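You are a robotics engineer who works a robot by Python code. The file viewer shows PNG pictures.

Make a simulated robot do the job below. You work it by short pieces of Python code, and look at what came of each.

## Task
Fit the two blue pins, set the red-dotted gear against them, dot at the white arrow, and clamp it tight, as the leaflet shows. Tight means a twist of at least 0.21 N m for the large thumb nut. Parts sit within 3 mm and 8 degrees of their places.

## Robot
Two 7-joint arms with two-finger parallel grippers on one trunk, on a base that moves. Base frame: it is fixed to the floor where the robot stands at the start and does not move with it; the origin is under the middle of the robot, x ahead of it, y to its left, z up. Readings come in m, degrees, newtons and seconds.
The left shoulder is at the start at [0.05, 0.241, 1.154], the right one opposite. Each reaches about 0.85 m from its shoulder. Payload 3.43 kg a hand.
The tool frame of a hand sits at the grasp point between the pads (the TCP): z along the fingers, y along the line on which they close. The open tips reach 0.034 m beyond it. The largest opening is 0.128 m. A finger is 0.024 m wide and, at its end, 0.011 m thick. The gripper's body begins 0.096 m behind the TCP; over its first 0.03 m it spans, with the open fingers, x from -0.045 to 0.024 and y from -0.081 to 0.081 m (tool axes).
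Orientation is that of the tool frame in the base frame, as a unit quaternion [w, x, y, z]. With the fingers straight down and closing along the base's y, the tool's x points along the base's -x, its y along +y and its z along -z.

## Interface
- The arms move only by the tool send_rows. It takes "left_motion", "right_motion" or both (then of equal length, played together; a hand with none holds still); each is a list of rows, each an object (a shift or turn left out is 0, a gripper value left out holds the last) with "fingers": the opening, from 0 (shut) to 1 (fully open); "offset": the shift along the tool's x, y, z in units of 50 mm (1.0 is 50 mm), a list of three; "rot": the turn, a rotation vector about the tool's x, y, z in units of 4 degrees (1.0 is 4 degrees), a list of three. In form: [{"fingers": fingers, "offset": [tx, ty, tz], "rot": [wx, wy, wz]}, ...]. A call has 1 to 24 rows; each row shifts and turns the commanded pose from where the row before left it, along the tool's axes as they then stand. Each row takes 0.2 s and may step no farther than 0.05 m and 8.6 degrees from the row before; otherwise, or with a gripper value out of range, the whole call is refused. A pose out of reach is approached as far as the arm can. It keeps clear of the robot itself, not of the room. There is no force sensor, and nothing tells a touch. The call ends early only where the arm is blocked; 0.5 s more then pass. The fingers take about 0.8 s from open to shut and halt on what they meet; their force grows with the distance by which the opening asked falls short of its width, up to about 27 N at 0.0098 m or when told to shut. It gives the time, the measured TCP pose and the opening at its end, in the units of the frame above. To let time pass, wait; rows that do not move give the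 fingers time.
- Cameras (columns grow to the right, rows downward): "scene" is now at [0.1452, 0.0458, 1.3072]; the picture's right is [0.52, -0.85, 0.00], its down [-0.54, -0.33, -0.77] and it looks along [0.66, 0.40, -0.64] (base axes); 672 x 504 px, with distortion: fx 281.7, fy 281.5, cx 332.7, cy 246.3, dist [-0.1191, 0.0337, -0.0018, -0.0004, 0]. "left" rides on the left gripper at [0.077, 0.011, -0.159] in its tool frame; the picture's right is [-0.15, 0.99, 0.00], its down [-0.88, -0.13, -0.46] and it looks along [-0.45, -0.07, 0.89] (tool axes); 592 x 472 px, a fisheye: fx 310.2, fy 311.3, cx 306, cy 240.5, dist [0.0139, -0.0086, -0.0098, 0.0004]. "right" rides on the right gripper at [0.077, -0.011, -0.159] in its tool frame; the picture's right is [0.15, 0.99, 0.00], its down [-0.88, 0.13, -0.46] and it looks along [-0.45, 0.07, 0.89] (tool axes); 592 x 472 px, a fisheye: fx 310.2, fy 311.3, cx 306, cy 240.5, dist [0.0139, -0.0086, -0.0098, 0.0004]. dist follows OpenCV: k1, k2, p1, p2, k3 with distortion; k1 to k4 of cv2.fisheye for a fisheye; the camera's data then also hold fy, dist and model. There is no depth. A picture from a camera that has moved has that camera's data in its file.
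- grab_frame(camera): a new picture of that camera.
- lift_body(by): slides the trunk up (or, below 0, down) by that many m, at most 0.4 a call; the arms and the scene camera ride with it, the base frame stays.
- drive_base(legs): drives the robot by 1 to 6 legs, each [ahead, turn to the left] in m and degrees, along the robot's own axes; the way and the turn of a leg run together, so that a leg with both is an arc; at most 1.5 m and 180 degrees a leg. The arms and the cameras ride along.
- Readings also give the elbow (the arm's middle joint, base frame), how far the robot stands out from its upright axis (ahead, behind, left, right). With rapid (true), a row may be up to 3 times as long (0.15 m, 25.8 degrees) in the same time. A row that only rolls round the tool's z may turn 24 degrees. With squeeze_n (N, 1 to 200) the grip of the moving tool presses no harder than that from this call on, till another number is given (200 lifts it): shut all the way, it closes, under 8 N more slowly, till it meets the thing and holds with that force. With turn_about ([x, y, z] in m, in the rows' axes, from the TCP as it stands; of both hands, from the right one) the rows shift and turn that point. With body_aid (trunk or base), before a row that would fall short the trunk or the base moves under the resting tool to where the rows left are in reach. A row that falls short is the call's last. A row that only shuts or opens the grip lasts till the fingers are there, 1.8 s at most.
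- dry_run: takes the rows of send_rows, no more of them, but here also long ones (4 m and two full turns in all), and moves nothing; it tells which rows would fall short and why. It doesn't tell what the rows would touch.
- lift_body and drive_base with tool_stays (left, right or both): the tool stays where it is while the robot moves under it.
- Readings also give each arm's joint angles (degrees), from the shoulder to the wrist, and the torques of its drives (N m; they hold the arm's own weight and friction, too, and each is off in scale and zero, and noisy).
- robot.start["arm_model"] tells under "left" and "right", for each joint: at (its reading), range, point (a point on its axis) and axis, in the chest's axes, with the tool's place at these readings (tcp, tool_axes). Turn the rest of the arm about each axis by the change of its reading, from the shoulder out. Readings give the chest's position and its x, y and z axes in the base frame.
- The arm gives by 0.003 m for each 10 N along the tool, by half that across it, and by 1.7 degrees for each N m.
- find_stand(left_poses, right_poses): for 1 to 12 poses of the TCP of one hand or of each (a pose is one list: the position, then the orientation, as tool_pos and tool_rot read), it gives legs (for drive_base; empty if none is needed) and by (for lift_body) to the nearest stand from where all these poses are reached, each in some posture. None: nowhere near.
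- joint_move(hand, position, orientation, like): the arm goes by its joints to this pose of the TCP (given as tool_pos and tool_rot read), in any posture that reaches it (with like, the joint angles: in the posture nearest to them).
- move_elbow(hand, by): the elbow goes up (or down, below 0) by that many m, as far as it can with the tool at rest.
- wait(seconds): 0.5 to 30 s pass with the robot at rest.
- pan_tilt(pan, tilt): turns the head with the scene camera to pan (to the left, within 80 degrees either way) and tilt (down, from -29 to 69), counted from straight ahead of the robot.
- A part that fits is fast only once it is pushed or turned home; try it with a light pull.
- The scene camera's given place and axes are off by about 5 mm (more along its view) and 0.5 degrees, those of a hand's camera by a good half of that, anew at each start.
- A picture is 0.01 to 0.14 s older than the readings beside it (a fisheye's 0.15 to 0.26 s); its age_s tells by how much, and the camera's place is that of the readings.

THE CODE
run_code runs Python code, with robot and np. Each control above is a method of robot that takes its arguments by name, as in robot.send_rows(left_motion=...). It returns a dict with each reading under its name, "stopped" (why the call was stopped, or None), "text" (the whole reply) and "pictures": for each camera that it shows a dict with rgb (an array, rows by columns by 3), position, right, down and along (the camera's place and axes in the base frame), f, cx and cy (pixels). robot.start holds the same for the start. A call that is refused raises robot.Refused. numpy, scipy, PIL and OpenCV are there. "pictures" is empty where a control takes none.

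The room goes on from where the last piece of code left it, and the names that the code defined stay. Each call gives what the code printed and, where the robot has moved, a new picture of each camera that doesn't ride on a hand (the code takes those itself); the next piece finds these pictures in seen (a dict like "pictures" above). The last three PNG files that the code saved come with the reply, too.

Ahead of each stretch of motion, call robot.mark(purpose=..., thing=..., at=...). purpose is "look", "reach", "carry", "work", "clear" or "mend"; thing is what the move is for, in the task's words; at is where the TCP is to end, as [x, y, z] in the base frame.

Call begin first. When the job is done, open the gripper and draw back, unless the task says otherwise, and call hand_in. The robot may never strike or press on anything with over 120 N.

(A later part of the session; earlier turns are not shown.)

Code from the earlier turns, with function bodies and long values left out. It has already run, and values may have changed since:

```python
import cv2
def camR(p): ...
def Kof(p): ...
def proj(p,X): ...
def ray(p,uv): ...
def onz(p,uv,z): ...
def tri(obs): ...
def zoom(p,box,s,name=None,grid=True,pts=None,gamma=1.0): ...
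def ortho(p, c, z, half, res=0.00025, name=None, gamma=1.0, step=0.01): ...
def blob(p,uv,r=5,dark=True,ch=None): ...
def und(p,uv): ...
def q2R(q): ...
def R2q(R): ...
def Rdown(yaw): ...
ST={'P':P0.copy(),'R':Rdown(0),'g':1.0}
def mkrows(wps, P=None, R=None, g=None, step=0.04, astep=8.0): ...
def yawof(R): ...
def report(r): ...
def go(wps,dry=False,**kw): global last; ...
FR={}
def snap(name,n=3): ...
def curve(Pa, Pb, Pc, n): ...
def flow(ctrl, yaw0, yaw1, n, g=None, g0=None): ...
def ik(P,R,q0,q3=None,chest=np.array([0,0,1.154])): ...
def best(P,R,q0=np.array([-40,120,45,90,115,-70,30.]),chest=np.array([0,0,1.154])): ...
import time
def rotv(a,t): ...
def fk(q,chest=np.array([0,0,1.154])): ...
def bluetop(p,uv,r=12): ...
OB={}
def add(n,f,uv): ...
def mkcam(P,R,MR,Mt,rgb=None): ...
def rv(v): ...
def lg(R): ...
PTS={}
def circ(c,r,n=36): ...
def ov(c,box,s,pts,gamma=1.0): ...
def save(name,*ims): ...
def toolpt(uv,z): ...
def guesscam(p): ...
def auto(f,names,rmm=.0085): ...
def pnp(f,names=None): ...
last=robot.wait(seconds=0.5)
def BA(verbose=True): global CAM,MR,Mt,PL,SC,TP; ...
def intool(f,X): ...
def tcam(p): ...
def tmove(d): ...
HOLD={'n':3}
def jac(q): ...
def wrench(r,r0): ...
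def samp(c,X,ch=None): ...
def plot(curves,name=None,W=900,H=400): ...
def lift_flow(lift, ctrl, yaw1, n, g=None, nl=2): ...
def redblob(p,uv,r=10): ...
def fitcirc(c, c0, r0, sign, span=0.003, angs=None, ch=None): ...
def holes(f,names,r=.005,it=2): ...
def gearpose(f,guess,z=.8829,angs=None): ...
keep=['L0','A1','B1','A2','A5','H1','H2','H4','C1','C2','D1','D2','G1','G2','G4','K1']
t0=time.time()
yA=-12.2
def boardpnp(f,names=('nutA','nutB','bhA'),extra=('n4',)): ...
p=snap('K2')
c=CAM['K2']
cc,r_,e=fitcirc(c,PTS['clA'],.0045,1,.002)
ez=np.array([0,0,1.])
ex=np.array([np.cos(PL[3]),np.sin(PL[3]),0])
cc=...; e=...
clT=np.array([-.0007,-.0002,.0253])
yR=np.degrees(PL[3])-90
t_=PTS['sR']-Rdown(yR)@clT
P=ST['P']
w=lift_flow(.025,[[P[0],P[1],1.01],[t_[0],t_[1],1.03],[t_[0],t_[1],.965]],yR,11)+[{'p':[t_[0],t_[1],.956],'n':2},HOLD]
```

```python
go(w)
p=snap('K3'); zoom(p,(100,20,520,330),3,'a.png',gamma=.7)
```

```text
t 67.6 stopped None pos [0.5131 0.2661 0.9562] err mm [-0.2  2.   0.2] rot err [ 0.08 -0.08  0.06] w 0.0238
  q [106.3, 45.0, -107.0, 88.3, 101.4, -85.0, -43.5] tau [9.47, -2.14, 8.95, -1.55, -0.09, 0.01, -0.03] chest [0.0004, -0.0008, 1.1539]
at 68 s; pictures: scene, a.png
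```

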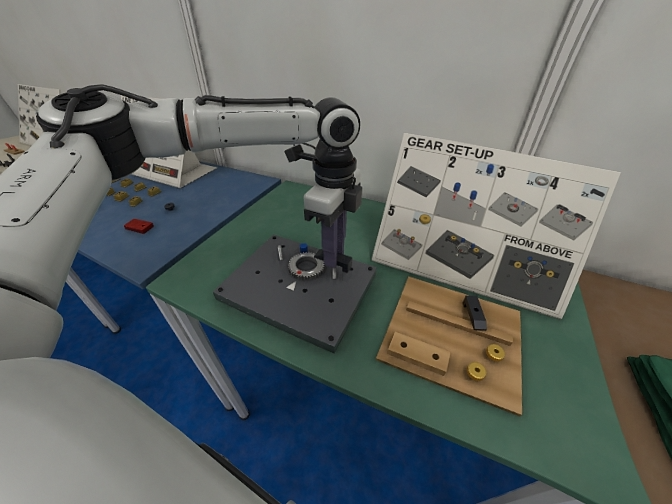

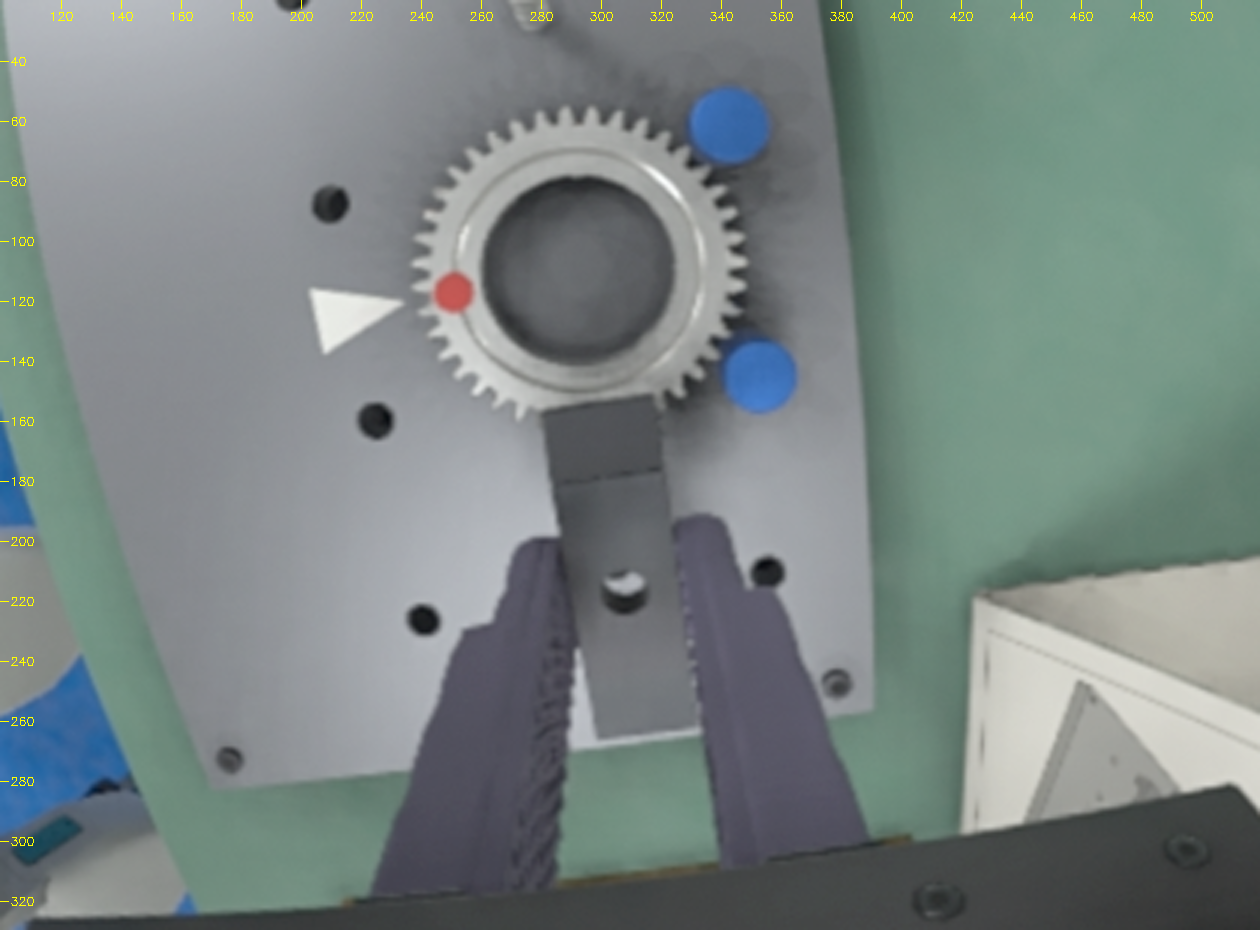

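```python
holes('K3',['n2','n3','n4','h4']); 
c=CAM['K3'];gc,a=gearpose('K3',PL[:3]-.04*ex)
tc=tcam(p); print(fitcirc(tc,clT,.0045,1,.002,angs=np.arange(100,260,8)),fitcirc(tcam(FR['K2']),clT,.0045,1,.002))
print('stud in tool',intool('K3',PTS['sR']))
for n in('h2','h3'): print(n,((onz(c,bluetop(c,proj(c,PTS[n]+.0229*ez),18),PL[2]+.0229)-PTS[n])*1000).round(2))
save('a.png',ov(tc,(275,145,340,270),7,[circ(clT,.0045,16),circ(intool('K3',PTS['sR']),.003,12)],.6),ov(tcam(FR['K2']),(275,145,340,270),7,[circ(clT,.0045,16)],.6),ov(c,(255,0,300,45),10,[circ(PTS['sL'],.003,12),circ(PTS['sL']-.038*ez,.004,12)]))
```

```text
{'n2': (0.00517, 0.2), 'n3': (0.00514, 0.12), 'n4': (0.005, 0.16), 'h4': (0.00485, 0.18)}
K3 pnp P [0.5154 0.2666 0.9561] vs cmd [2.2 2.5 0.1] rot [ 0.14 -0.22 -0.07] rms 0.17
gear [0.50789 0.3314  0.8829 ] 0.02371 0.16 dot angle rel -0.04 dot r 0.0309 rel to place mm 0.95 0.25
(array([-2.90e-04, -6.00e-05,  2.53e-02]), np.float64(0.00522), np.float64(0.12)) (array([-0.00075, -0.00036,  0.0253 ]), np.float64(0.00481), np.float64(0.24))
stud in tool [-0.00307067 -0.00279981  0.04719437]
h2 [ 0.66  0.5  22.9 ]
h3 [ 0.9 -0.5 22.9]
at 68 s; pictures: a.png
```

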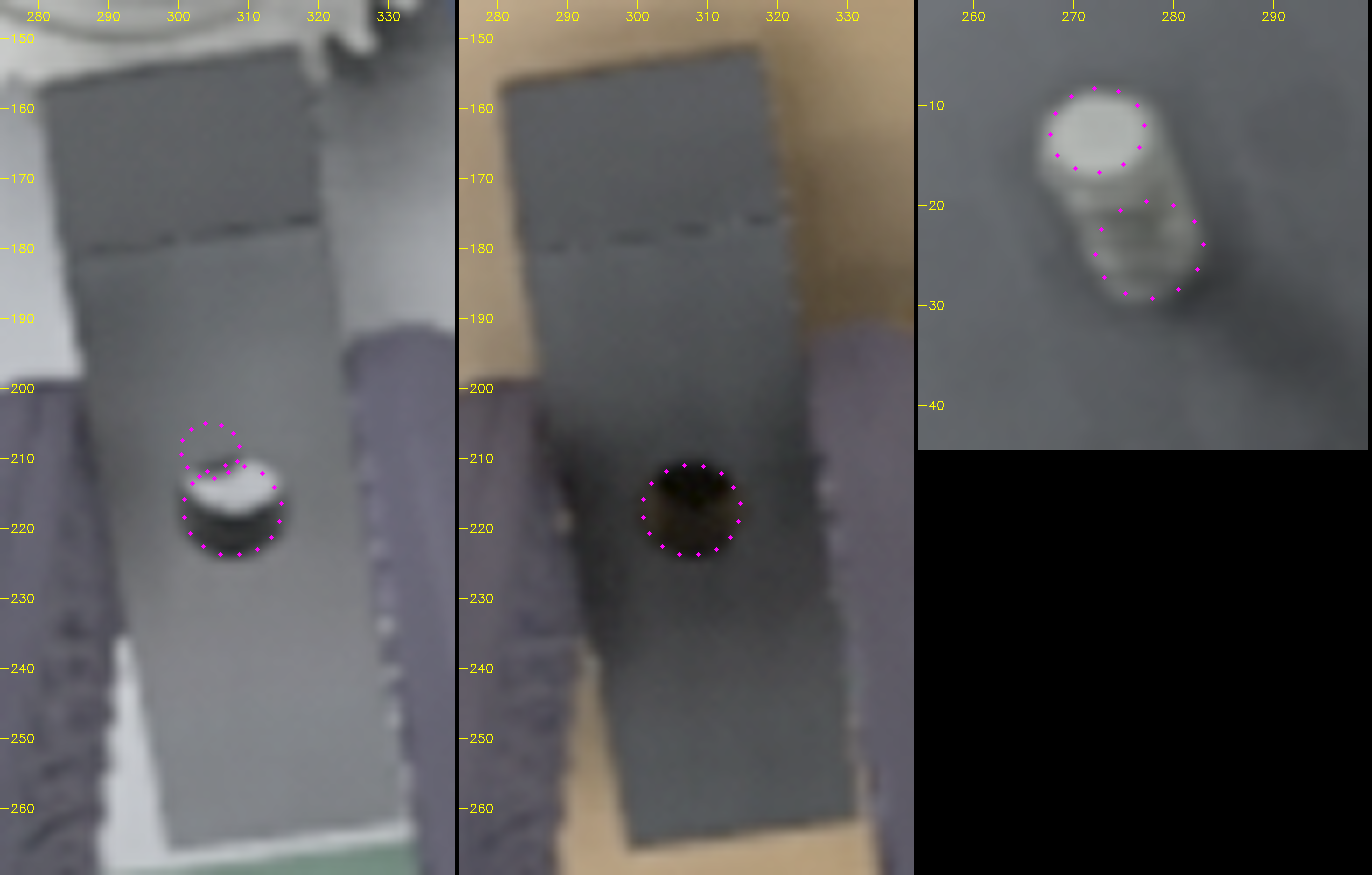

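```python
def stud(f,k):
    c=CAM[f];cc,r_,e=fitcirc(c,PTS[k],.003,-1,.0015,angs=np.arange(0,360,10));add(k,f,proj(c,cc));return cc,r_,e
print(stud('K3','sL'));pnp('K3');d=intool('K3',PTS['sR'])-clT;print(d)
freeK=last
robot.mark(purpose='work',thing='first clamp',at=[.513,.263,.919])
go([{'p':tmove([d[0],d[1],.007]),'n':3},HOLD])
p=snap('K4');holes('K4',['n2','n3','n4','h4']);print(stud('K4','sL'));pnp('K4');d=intool('K4',PTS['sR'])-clT;print(d)
tc=tcam(p)
save('a.png',ov(tc,(285,195,330,240),14,[circ(clT,.0048,16),circ(intool('K4',PTS['sR']),.003,12)],.6),ov(CAM['K4'],(150,0,400,240),3,[circ(PTS[n],.005,12) for n in('n2','n3','n4','h4')]+[circ(PTS['sL'],.003,8)]))
```

```text
(array([0.50073, 0.39877, 0.90865]), np.float64(0.00303), np.float64(0.12))
K3 pnp P [0.5154 0.2669 0.9565] vs cmd [2.2 2.8 0.5] rot [ 0.03 -0.29 -0.03] rms 0.17
[-0.00258338 -0.0026487   0.02225126]
t 68.9 stopped None pos [0.5108 0.2626 0.9491] err mm [-0.1  1.3  0.1] rot err [ 0.08 -0.08  0.06] w 0.0238
  q [105.6, 45.3, -107.1, 89.5, 100.8, -84.2, -42.6] tau [9.16, -1.22, 8.71, -1.59, -0.12, 0.0, -0.05] chest [0.0004, -0.0008, 1.1539]
{'n2': (0.0051, 0.15), 'n3': (0.00515, 0.16), 'n4': (0.00503, 0.22), 'h4': (0.00493, 0.18)}
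K4 pnp P [0.5122 0.2637 0.9486] vs cmd [ 1.3  2.4 -0.4] rot [ 0.46 -0.19 -0.17] rms 0.09
(array([0.50104, 0.39864, 0.90865]), np.float64(0.00312), np.float64(0.14))
K4 pnp P [0.5119 0.2643 0.9491] vs cmd [1.  2.9 0.1] rot [ 0.24 -0.46 -0.07] rms 0.15
[-0.0003759   0.00105524  0.01487639]
at 69 s; pictures: scene, a.png
```

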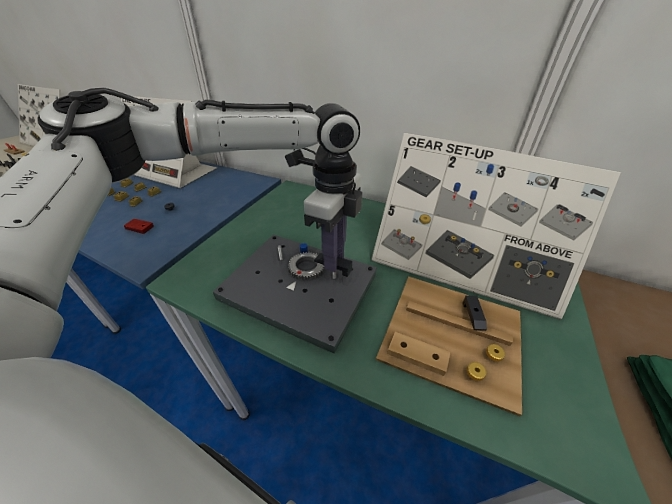

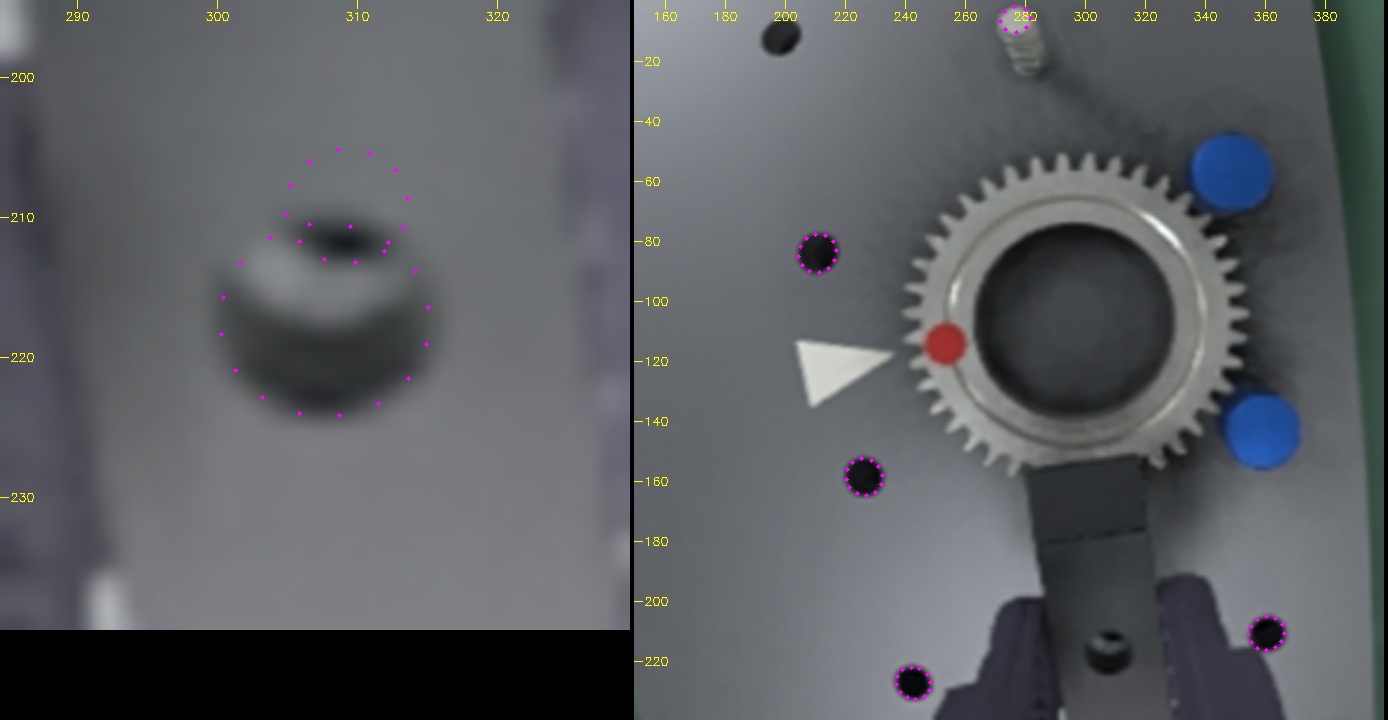

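```python
go([{'p':tmove([-.0002,.0007,.003]),'n':1},{'p':tmove([-.0002,.0007,.014]),'n':3},HOLD]);print(wrench(last,freeK))
p=snap('K5');holes('K5',['n2','n3','n4','h4']);d=intool('K5',PTS['sR'])-clT;print(d)
tc=tcam(p)
save('a.png',ov(tc,(285,195,330,240),14,[circ(clT,.0048,16),circ(intool('K5',PTS['sR']),.003,12)],.6),zoom(p,(200,0,400,280),3))
```

```text
t 70.4 stopped None pos [0.5125 0.262  0.9352] err mm [0.9 0.8 0.2] rot err [ 0.17 -0.15  0.06] w 0.0238
  q [104.1, 44.9, -107.4, 89.4, 99.8, -82.9, -42.3] tau [8.94, -2.27, 9.27, -1.19, 0.27, 0.44, -0.06] chest [0.0004, -0.0006, 1.1539]
[ 0.4 -2.2 -0.9]
{'n2': (0.00509, 0.15), 'n3': (0.00507, 0.11), 'n4': (0.00505, 0.14), 'h4': (0.00479, 0.16)}
K5 pnp P [0.5136 0.2637 0.936 ] vs cmd [2.  2.5 1. ] rot [-0.01 -0.19  0.4 ] rms 0.25
[ 0.0004722  -0.00038341  0.00174952]
at 70 s; pictures: scene, a.png
```

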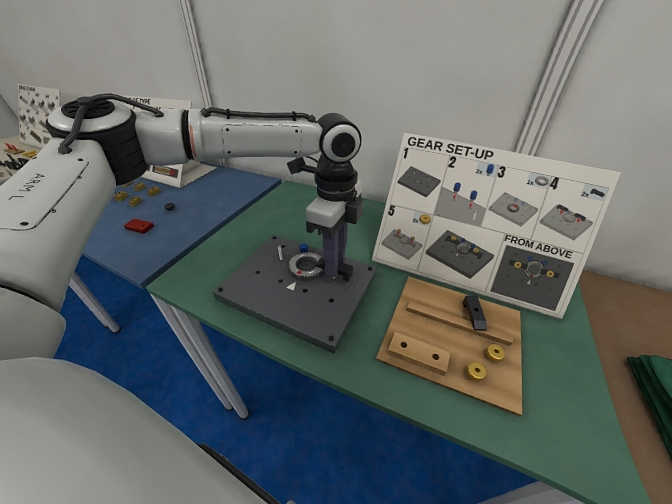

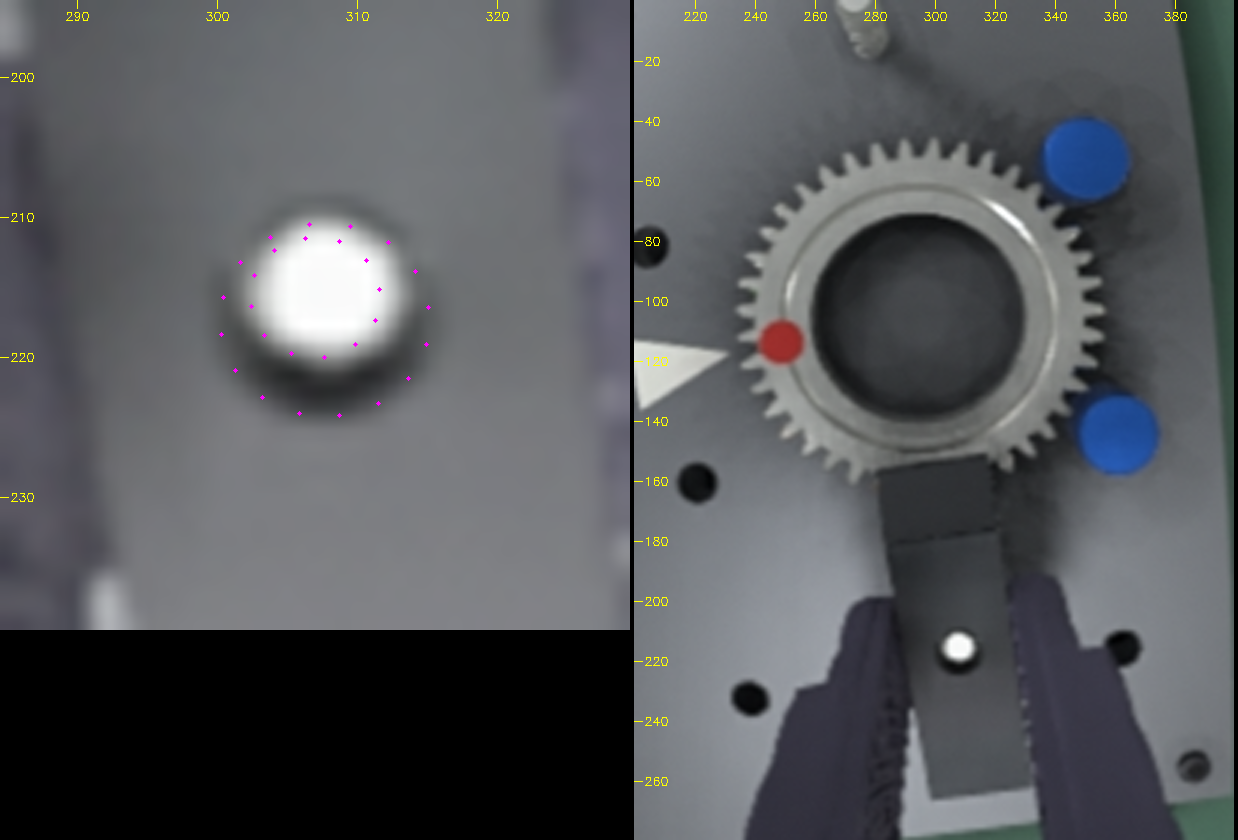

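```python
go([{'p':tmove([.0008,0,.006]),'n':1},{'p':tmove([.0008,0,.014]),'n':2},{'p':tmove([.0008,0,.0185]),'n':2},HOLD]);print(wrench(last,freeK))
p=snap('K6');p['contact']=True;holes('K6',['n2','n3','n4']);d=intool('K6',PTS['sR'])-clT;print(d)
gc,a=gearpose('K6',PL[:3]-.04*ex)
tc=tcam(p); Sn=robot.grab_frame(camera='scene')['pictures']['scene']
save('a.png',zoom(p,(200,0,400,280),3),zoom(Sn,(290,230,370,300),10,gamma=.6))
```

```text
t 72.1 stopped None pos [0.5121 0.2621 0.9196] err mm [0.6 0.1 3.1] rot err [0.   0.   0.06] w 0.0238
  q [102.3, 45.0, -107.6, 89.1, 98.9, -81.4, -42.5] tau [7.66, -1.31, 7.0, -1.56, -0.42, 0.33, -0.05] chest [-0.0001, -0.0011, 1.1539]
[ 1.9  0.2 -6.6]
{'n2': (0.0052, 0.16), 'n3': (0.00513, 0.14), 'n4': (0.00509, 0.24)}
K6 pnp P [0.5133 0.2637 0.9203] vs cmd [1.8 1.7 3.8] rot [ 0.09  0.   -0.01] rms 0.03
[ 4.69110826e-04  3.96567524e-06 -1.38996907e-02]
gear [0.50795 0.33148 0.8829 ] 0.02378 0.09 dot angle rel -0.12 dot r 0.0308 rel to place mm 1.02 0.32
at 72 s; pictures: scene, a.png
```

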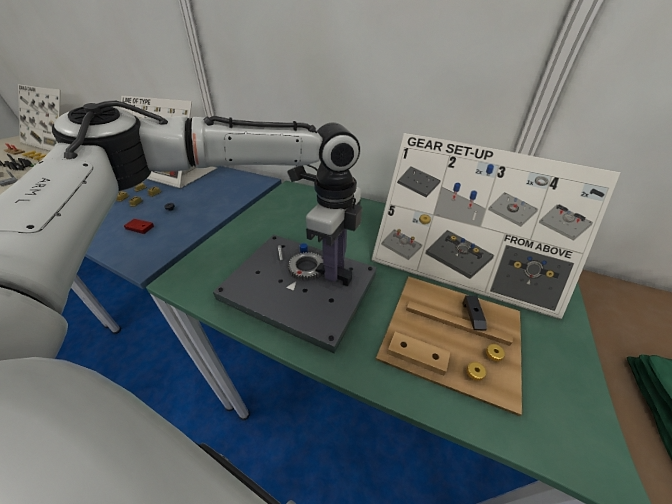

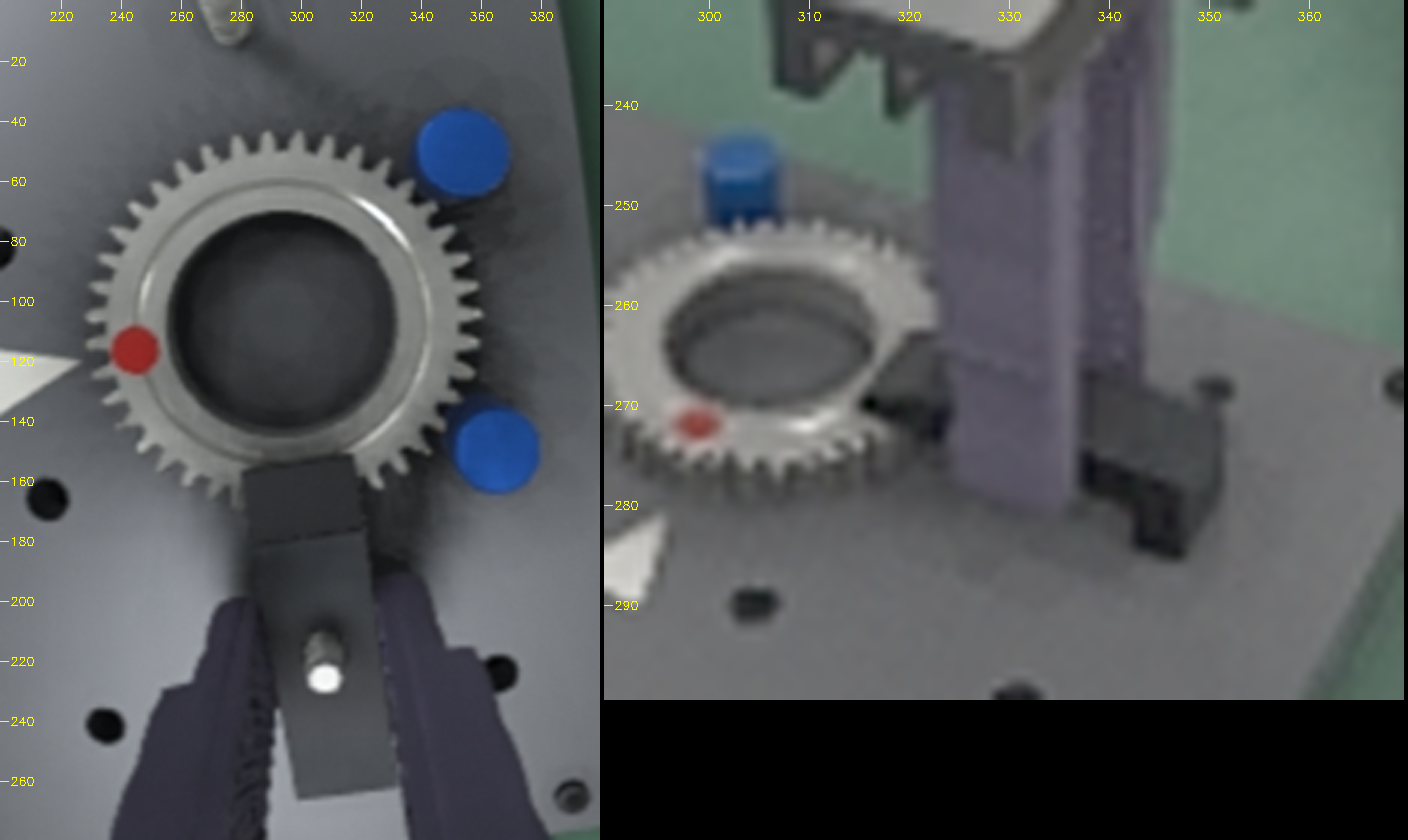

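```python
robot.mark(purpose='clear',thing='first clamp',at=[.512,.262,.955])
go([{'p':tmove([0,0,-.003]),'g':.27,'n':1},{'n':1}])
cb=PTS['clB']; yB=25.3
robot.mark(purpose='reach',thing='second clamp',at=[cb[0],cb[1],.904])
P=ST['P']
w=lift_flow(.035,[[P[0]-.01,P[1],1.0],[cb[0]-.03,cb[1],1.0],[cb[0],cb[1],.935]],yB,14,g=.31)+[{'p':[cb[0],cb[1],.925],'n':2},HOLD]
rows=mkrows(w)[0]; dr=robot.dry_run(left_motion=rows)['text'];print(dr)
print(tri([(CAM['S'],(403.5,133)),(CAM['K3'],(424,218))]) if 0 else '')
if 'every row' in dr:
    go(w); p=snap('M1'); zoom(p,(100,20,520,330),3,'a.png',gamma=.7)
```

```text
t 72.9 stopped None pos [0.5115 0.2626 0.9187] err mm [ 0.   0.6 -0.8] rot err [0.08 0.08 0.06] w 0.0349
  q [102.2, 45.0, -107.6, 89.2, 98.8, -81.4, -42.4] tau [8.84, -0.82, 8.13, -1.02, -0.17, 0.07, 0.01] chest [0.0003, -0.0009, 1.1539]
every row is in reach

t 77.2 stopped None pos [ 0.5711 -0.0208  0.9258] err mm [-0.6  0.5  0.8] rot err [-0.03  0.11  0.13] w 0.0398
  q [99.4, -7.6, -111.9, 42.2, 113.6, -82.0, 71.8] tau [10.16, 0.83, 4.88, -2.27, -0.09, 0.04, -0.02] chest [0.0004, -0.0009, 1.1536]
at 77 s; pictures: scene, a.png
```

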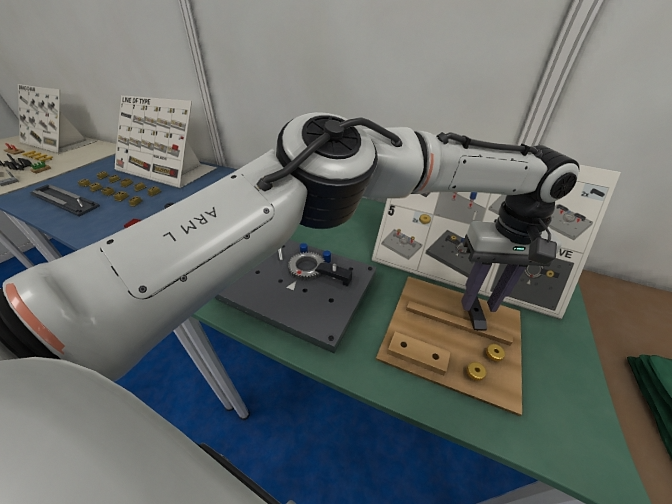

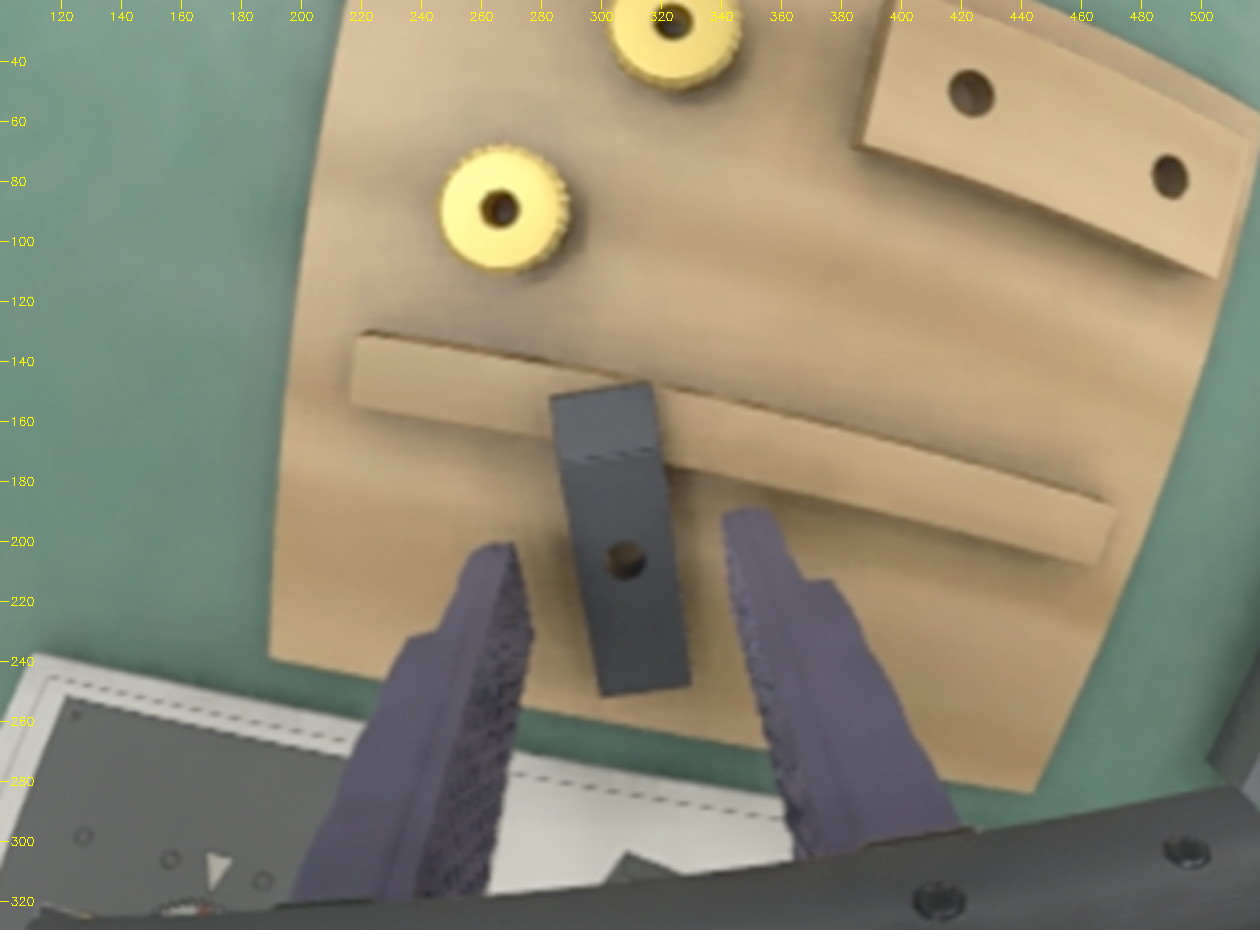

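```python
c=guesscam(p)
PTS['bhB']=np.array([.4403,.0203,.8711]);OB['bhB']={}
for n in('nutA','nutB'):
    cc,r_,e=fitcirc(c,onz(c,{'nutA':(324,26.5),'nutB':(266,88.5)}[n],.8711),.0042,1,.0015);print(n,cc,r_,e);add(n,'M1',proj(c,cc))
for n in('bhA','bhB'):
    cc,r_,e=fitcirc(c,PTS[n],.0057,1,.0025);print(n,cc,r_,e);add(n,'M1',proj(c,cc))
pnp('M1');c=CAM['M1']
cc,r_,e=fitcirc(c,[*PTS['clB'][:2],.879],.0047,1,.002);d=intool('M1',cc);print(cc,r_,e,d)
def edgeline(c,c0,a,off,ts,sign,span=.003):
    u=np.array([np.cos(a),np.sin(a),0]);v=np.array([-u[1],u[0],0]);ss=off+np.linspace(-span,span,61)
    X=np.array(c0)+ts[:,None,None]*u+ss[None,:,None]*v
    g=np.gradient(cv2.GaussianBlur(samp(c,X),(9,1),0),axis=1)*sign;k=g.argmax(1);m=np.polyfit(ts,ss[k],1);return np.degrees(a+np.arctan(m[0])).round(2),round(m[1]*1000,2)
print(edgeline(c,cc,np.radians(yB),.011,np.linspace(-.02,.032,25),1),edgeline(c,cc,np.radians(yB),-.011,np.linspace(-.02,.032,25),-1))
```

```text
nutA [ 0.45097 -0.04685  0.8711 ] 0.00439 0.14
nutB [ 0.503   -0.07051  0.8711 ] 0.00448 0.11
bhA [0.43623 0.07685 0.87115] 0.00565 0.15
bhB [0.44145 0.02132 0.8711 ] 0.00572 0.1
M1 pnp P [ 0.5702 -0.0222  0.9263] vs cmd [-1.5 -0.9  1.3] rot [0.08 0.13 0.11] rms 0.08
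[ 0.57146 -0.02144  0.879  ] 0.00485 0.22 [-1.56524476e-03  5.08430922e-05  4.73314068e-02]
(np.float64(23.86), np.float64(12.34)) (np.float64(25.78), np.float64(-12.06))
at 77 s; pictures: none, as the robot has not moved
```

```python
def flow(ctrl,yaw0,yaw1,n,g=None,g0=None,gat=None):
    from math import comb
    C=[ST['P']]+[np.array(c,float) for c in ctrl]; m=len(C)-1
    ts=np.linspace(0,1,400); B=sum(np.outer(comb(m,k)*(1-ts)**(m-k)*ts**k,C[k]) for k in range(m+1))
    s=np.r_[0,np.cumsum(np.linalg.norm(np.diff(B,axis=0),axis=1))]; s/=s[-1]
    w=[]
    for i in range(1,n+1):
        t=i/n; e=0.55*t+0.45*(3*t*t-2*t**3)
        d={'p':np.array([np.interp(e,s,B[:,k]) for k in range(3)]),'R':Rdown(yaw0+(yaw1-yaw0)*t),'n':1}
        if g is not None and i==(gat or max(1,n//3)): d['g']=g
        w.append(d)
    return w
yB=24.9
go([{'p':tmove([-.001,0,.0222]),'R':Rdown(yB),'n':3},{'n':1}])
go([{'g':0,'n':1}]);go([{'n':3}])
p=snap('M2');c=guesscam(p)
def boardpnp(f,names=('nutA','nutB','bhA','bhB')):
    p=FR[f];c=guesscam(p)
    for n in names:
        uv=proj(c,PTS[n])
        if not(12<uv[0]<580 and 10<uv[1]<320): continue
        cc,r_,e=fitcirc(c,PTS[n],.0044 if n[0]=='n' else .0057,1,.0025);add(n,f,proj(c,cc))
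    return pnp(f)
boardpnp('M2');c=CAM['M2']
cc,r_,e=fitcirc(c,cc,.0048,1,.002);clT=intool('M2',cc);print(cc,r_,e,clT)
save('a.png',zoom(p,(230,130,390,300),5,gamma=.6,pts=proj(c,circ(cc,r_,12))))
```

```text
t 78.3 stopped None pos [ 0.57   -0.0205  0.9016] err mm [-2.6  0.4 -1.2] rot err [-0.02  0.11  0.17] w 0.0398
  q [96.9, -7.7, -112.2, 42.0, 112.1, -80.1, 71.4] tau [10.2, 0.62, 4.78, -2.49, -0.1, 0.02, -0.07] chest [0.0002, -0.0009, 1.1536]
t 79.1 stopped None pos [ 0.5701 -0.0204  0.9014] err mm [-2.5  0.5 -1.4] rot err [-0.02  0.11  0.17] w 0.0238
  q [96.8, -7.7, -112.2, 41.9, 112.1, -80.1, 71.4] tau [10.61, 0.62, 5.06, -2.35, -0.05, 0.01, -0.03] chest [0.0003, -0.0009, 1.1536]
t 79.8 stopped None pos [ 0.5701 -0.0204  0.9014] err mm [-2.5  0.5 -1.4] rot err [-0.02  0.11  0.17] w 0.0238
  q [96.8, -7.7, -112.2, 41.9, 112.1, -80.1, 71.4] tau [10.82, 0.49, 4.96, -2.27, -0.08, 0.01, -0.04] chest [0.0003, -0.0009, 1.1536]
M2 pnp P [ 0.571  -0.0216  0.9026] vs cmd [-1.6 -0.7 -0.2] rot [0.05 0.1  0.09] rms 0.11
[ 0.57191 -0.02123  0.879  ] 0.00484 0.26 [-0.00103902 -0.00013167  0.02360971]
at 80 s; pictures: scene, a.png
```

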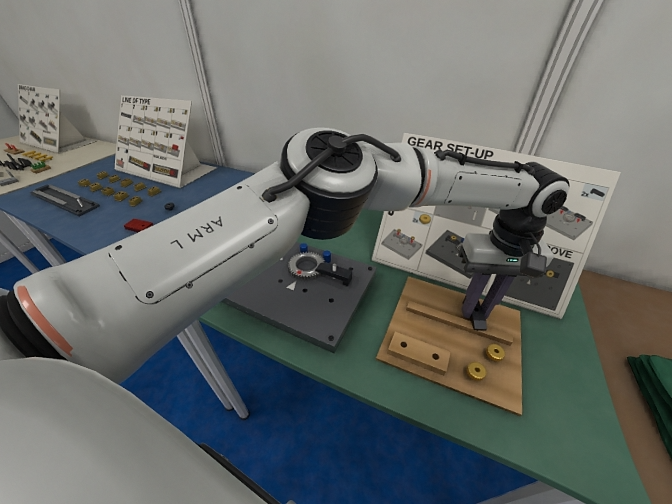

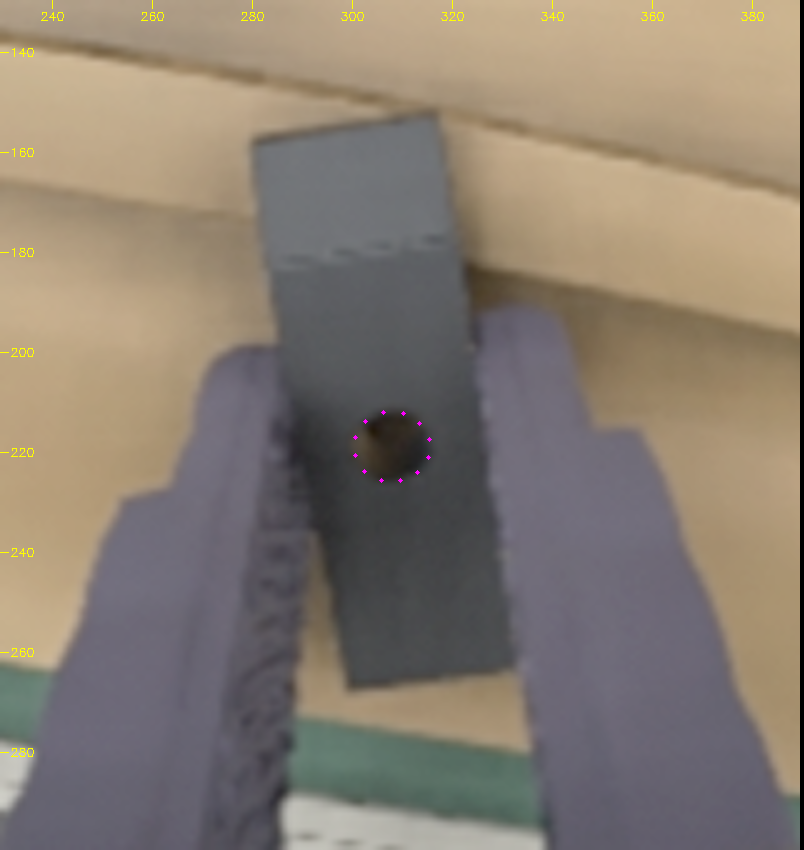

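```python
clT=np.array([-.001,-.0001,.0236]); yL=np.degrees(PL[3])+90
t_=PTS['sL']-Rdown(yL)@clT+[0,.001,0]
robot.mark(purpose='carry',thing='second clamp',at=[t_[0],t_[1],.918])
P=ST['P']
w=lift_flow(.025,[[P[0]-.05,P[1],1.02],[t_[0],t_[1],1.04],[t_[0],t_[1],.962]],yL,14)+[{'p':[t_[0],t_[1],.951],'n':2},HOLD]
print(np.round([x['p'] for x in w[:-1]],3))
rows=mkrows(w)[0]; dr=robot.dry_run(left_motion=rows)['text'];print(dr)
if 'every row' in dr:
    go(w); p=snap('M3'); zoom(p,(100,0,520,330),3,'a.png',gamma=.7)
```

```text
[[ 0.573 -0.021  0.91 ]
 [ 0.573 -0.021  0.928]
 [ 0.563 -0.015  0.946]
 [ 0.553  0.003  0.963]
 [ 0.544  0.03   0.978]
 [ 0.536  0.063  0.989]
 [ 0.53   0.1    0.998]
 [ 0.524  0.14   1.004]
 [ 0.519  0.18   1.008]
 [ 0.514  0.221  1.01 ]
 [ 0.511  0.262  1.01 ]
 [ 0.507  0.3    1.007]
 [ 0.505  0.335  1.002]
 [ 0.503  0.366  0.994]
 [ 0.501  0.389  0.981]
 [ 0.501  0.399  0.962]
 [ 0.501  0.399  0.951]]
every row is in reach
t 84.1 stopped None pos [0.5016 0.3997 0.9509] err mm [ 1.   0.6 -0.1] rot err [ 0.08 -0.08  0.22] w 0.0238
  q [116.5, 57.3, -122.9, 84.4, 105.0, -81.5, 117.4] tau [8.3, -4.4, 8.48, -1.85, -0.05, 0.05, -0.05] chest [0.0004, -0.0008, 1.154]
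at 84 s; pictures: scene, a.png
```

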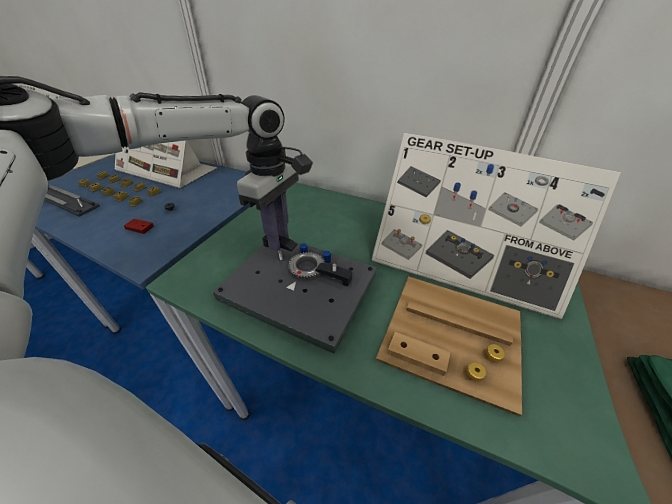

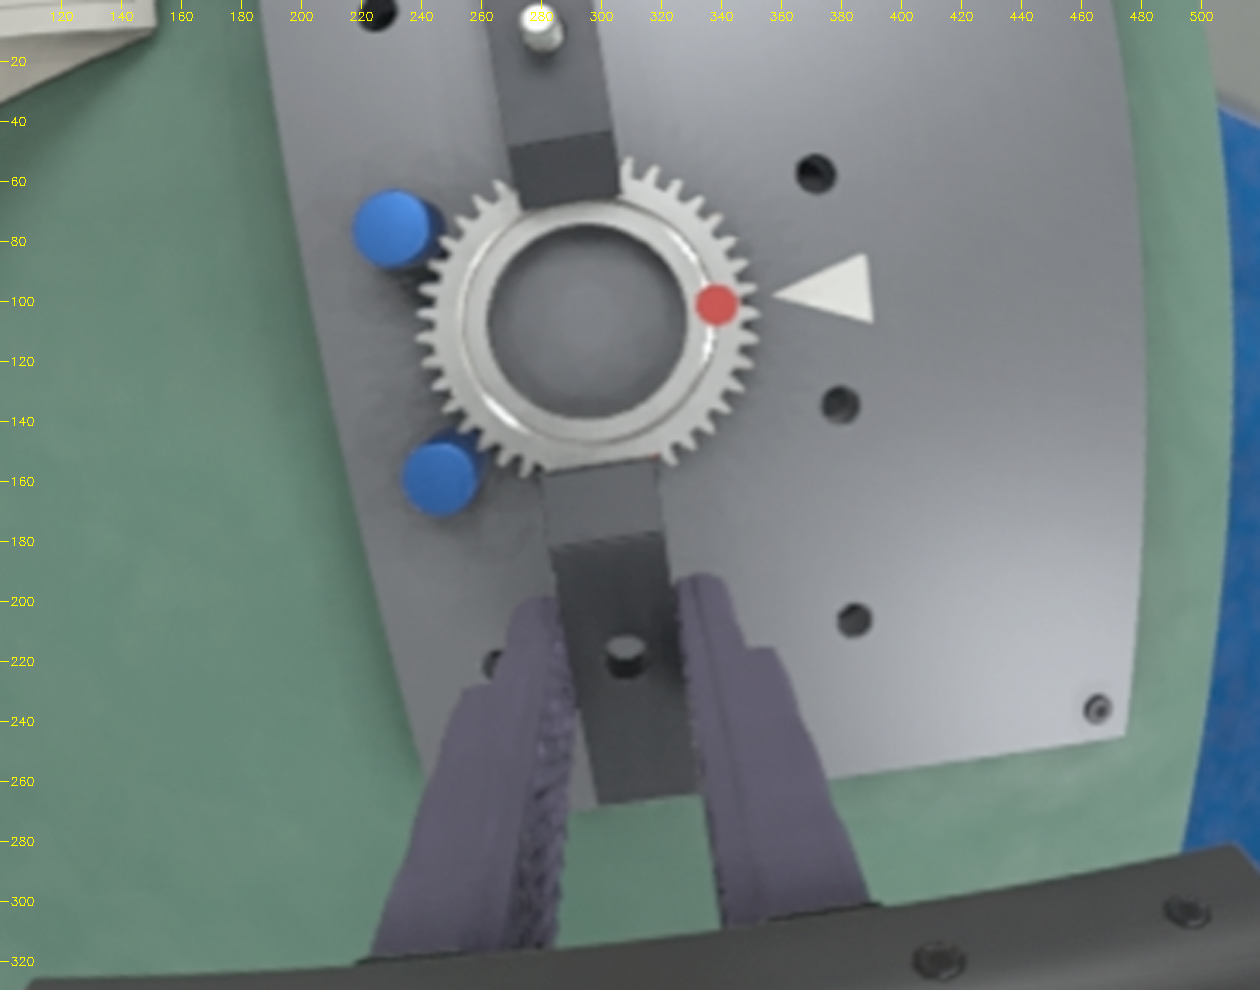

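```python
PTS['gear']=np.array([.50792,.33144,.8829]);c=CAM['K6'];PTS['dot']=onz(c,redblob(c,proj(c,PTS['gear']-.031*ex),12),.8829)
def platepnp(f,names,angs=None):
    holes(f,names); c=CAM[f]
    cc,r_,e=fitcirc(c,PTS['gear'],.0238,1,.003,angs=angs);add('gear',f,proj(c,cc));add('dot',f,redblob(c,proj(c,PTS['dot']),12))
    return pnp(f)
platepnp('M3',['n1','n2','n3']); d=intool('M3',PTS['sL'])-clT;print(d)
tc=tcam(p)
save('a.png',ov(tc,(285,195,330,240),14,[circ(clT,.0048,16),circ(intool('M3',PTS['sL']),.003,12)],.6),ov(CAM['M3'],(200,0,400,240),3,[circ(PTS[n],.005,12) for n in('n1','n2','n3','h1','h4')]+[circ(PTS['sR'],.003,8)]))
```

```text
{'n1': (0.00506, 0.2), 'n2': (0.00513, 0.16), 'n3': (0.00516, 0.15)}
M3 pnp P [0.5021 0.3986 0.9504] vs cmd [ 1.5 -0.5 -0.6] rot [-0.02 -0.1   0.12] rms 0.03
M3 pnp P [0.5026 0.3984 0.9505] vs cmd [ 2.  -0.7 -0.5] rot [0.07 0.17 0.09] rms 0.08
[0.00014877 0.0018899  0.01822947]
at 84 s; pictures: a.png
```

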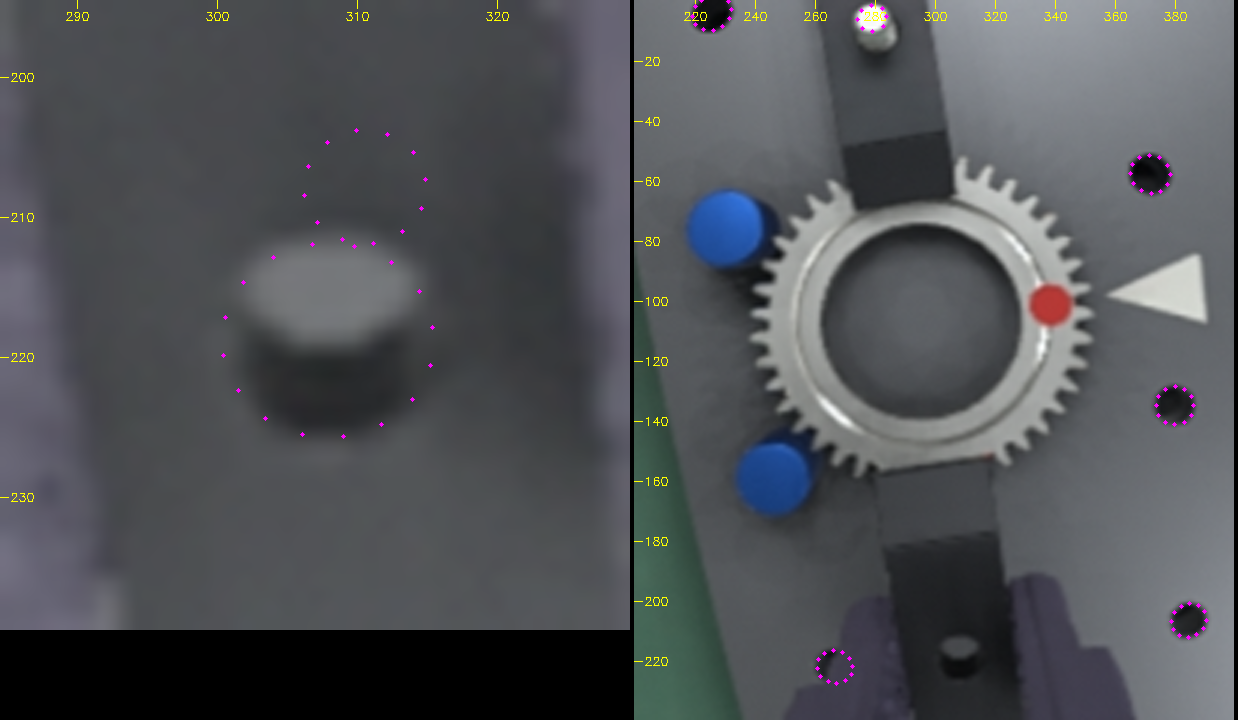

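```python
freeM=last
robot.mark(purpose='work',thing='second clamp',at=[.5,.399,.918])
go([{'p':tmove([.0002,.0017,.004]),'n':2},HOLD])
p=snap('M4');platepnp('M4',['n1','n2','n3']); d=intool('M4',PTS['sL'])-clT;print(d)
tc=tcam(p)
save('a.png',ov(tc,(285,195,330,240),14,[circ(clT,.0048,16),circ(intool('M4',PTS['sL']),.003,12)],.6))
```

```text
t 85.2 stopped None pos [0.4983 0.3995 0.9461] err mm [-0.7  0.8 -0.9] rot err [ 0.08 -0.08  0.22] w 0.0238
  q [116.2, 57.8, -123.0, 85.3, 104.6, -81.0, 117.8] tau [8.15, -4.46, 8.67, -1.94, -0.07, 0.02, -0.01] chest [0.0004, -0.0008, 1.154]
{'n1': (0.00508, 0.18), 'n2': (0.00517, 0.21), 'n3': (0.00514, 0.13)}
M4 pnp P [0.4999 0.3982 0.9467] vs cmd [ 0.9 -0.5 -0.3] rot [-0.06 -0.11  0.05] rms 0.05
M4 pnp P [0.5002 0.398  0.9465] vs cmd [ 1.2 -0.7 -0.5] rot [0.03 0.11 0.02] rms 0.10
[ 1.27247413e-05 -5.17578400e-04  1.42161745e-02]
at 85 s; pictures: scene, a.png
```

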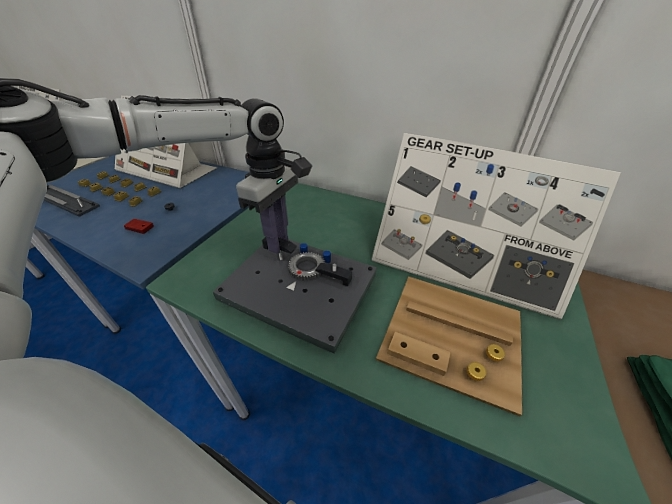

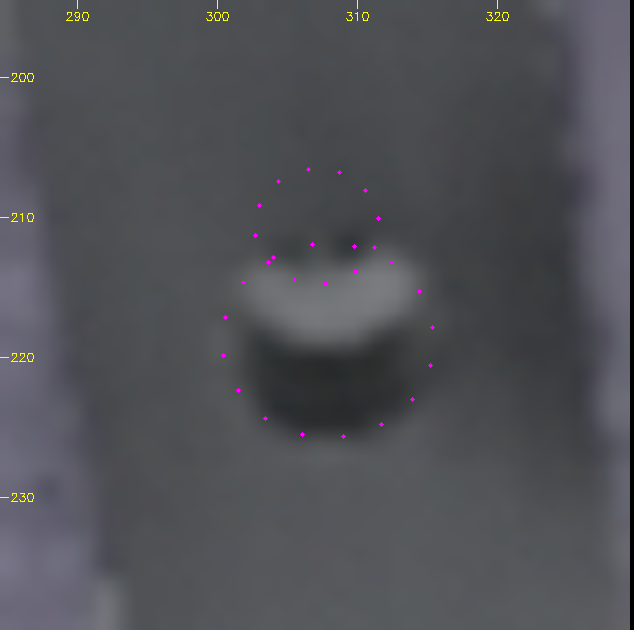

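```python
go([{'p':tmove([0,-.0002,.011]),'n':3}]);F=wrench(last,freeM);print(F)
if F[2]>-5 and last['left_tool_pos'][2]-ST['P'][2]<.003:
    go([{'p':tmove([0,0,.013]),'n':2},{'p':tmove([0,0,.019]),'n':2},HOLD]);print(wrench(last,freeM))
p=snap('M5');p['contact']=True;platepnp('M5',['n1','n2','n3']); d=intool('M5',PTS['sL'])-clT;print(d)
gearpose('M5',PTS['gear'])
Sn=robot.grab_frame(camera='scene')['pictures']['scene']
save('a.png',zoom(p,(200,0,400,280),3),zoom(Sn,(245,225,365,300),7,gamma=.6))
```

```text
t 86.2 stopped None pos [0.5005 0.3976 0.9359] err mm [ 1.3 -1.1 -0.1] rot err [ 0.08 -0.08  0.14] w 0.0238
  q [114.9, 57.6, -123.0, 85.2, 104.1, -79.7, 118.0] tau [7.98, -4.26, 8.74, -1.93, -0.17, 0.1, -0.01] chest [0.0004, -0.0008, 1.154]
[0.4 0.3 0.2]
t 87.6 stopped None pos [0.4997 0.3983 0.9174] err mm [ 0.5 -0.4  0.4] rot err [ 0.08 -0.08  0.14] w 0.0238
  q [112.7, 57.6, -123.1, 85.2, 103.3, -77.6, 118.1] tau [7.14, -3.5, 7.23, -1.24, 0.04, 0.06, -0.03] chest [0.0002, -0.001, 1.154]
[-0.2 -0.4 -4. ]
{'n1': (0.0052, 0.15), 'n2': (0.00515, 0.15), 'n3': (0.00508, 0.12)}
M5 pnp P [0.5008 0.3975 0.9182] vs cmd [ 1.6 -1.2  1.2] rot [ 0.11 -0.07  0.11] rms 0.03
M5 pnp P [0.5012 0.3973 0.9181] vs cmd [ 2.  -1.4  1.1] rot [0.22 0.24 0.05] rms 0.08
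[-0.00075817  0.00041924 -0.01416012]
gear [0.50787 0.33157 0.8829 ] 0.02376 0.1 dot angle rel 0.12 dot r 0.0308 rel to place mm 0.95 0.42
at 88 s; pictures: scene, a.png
```

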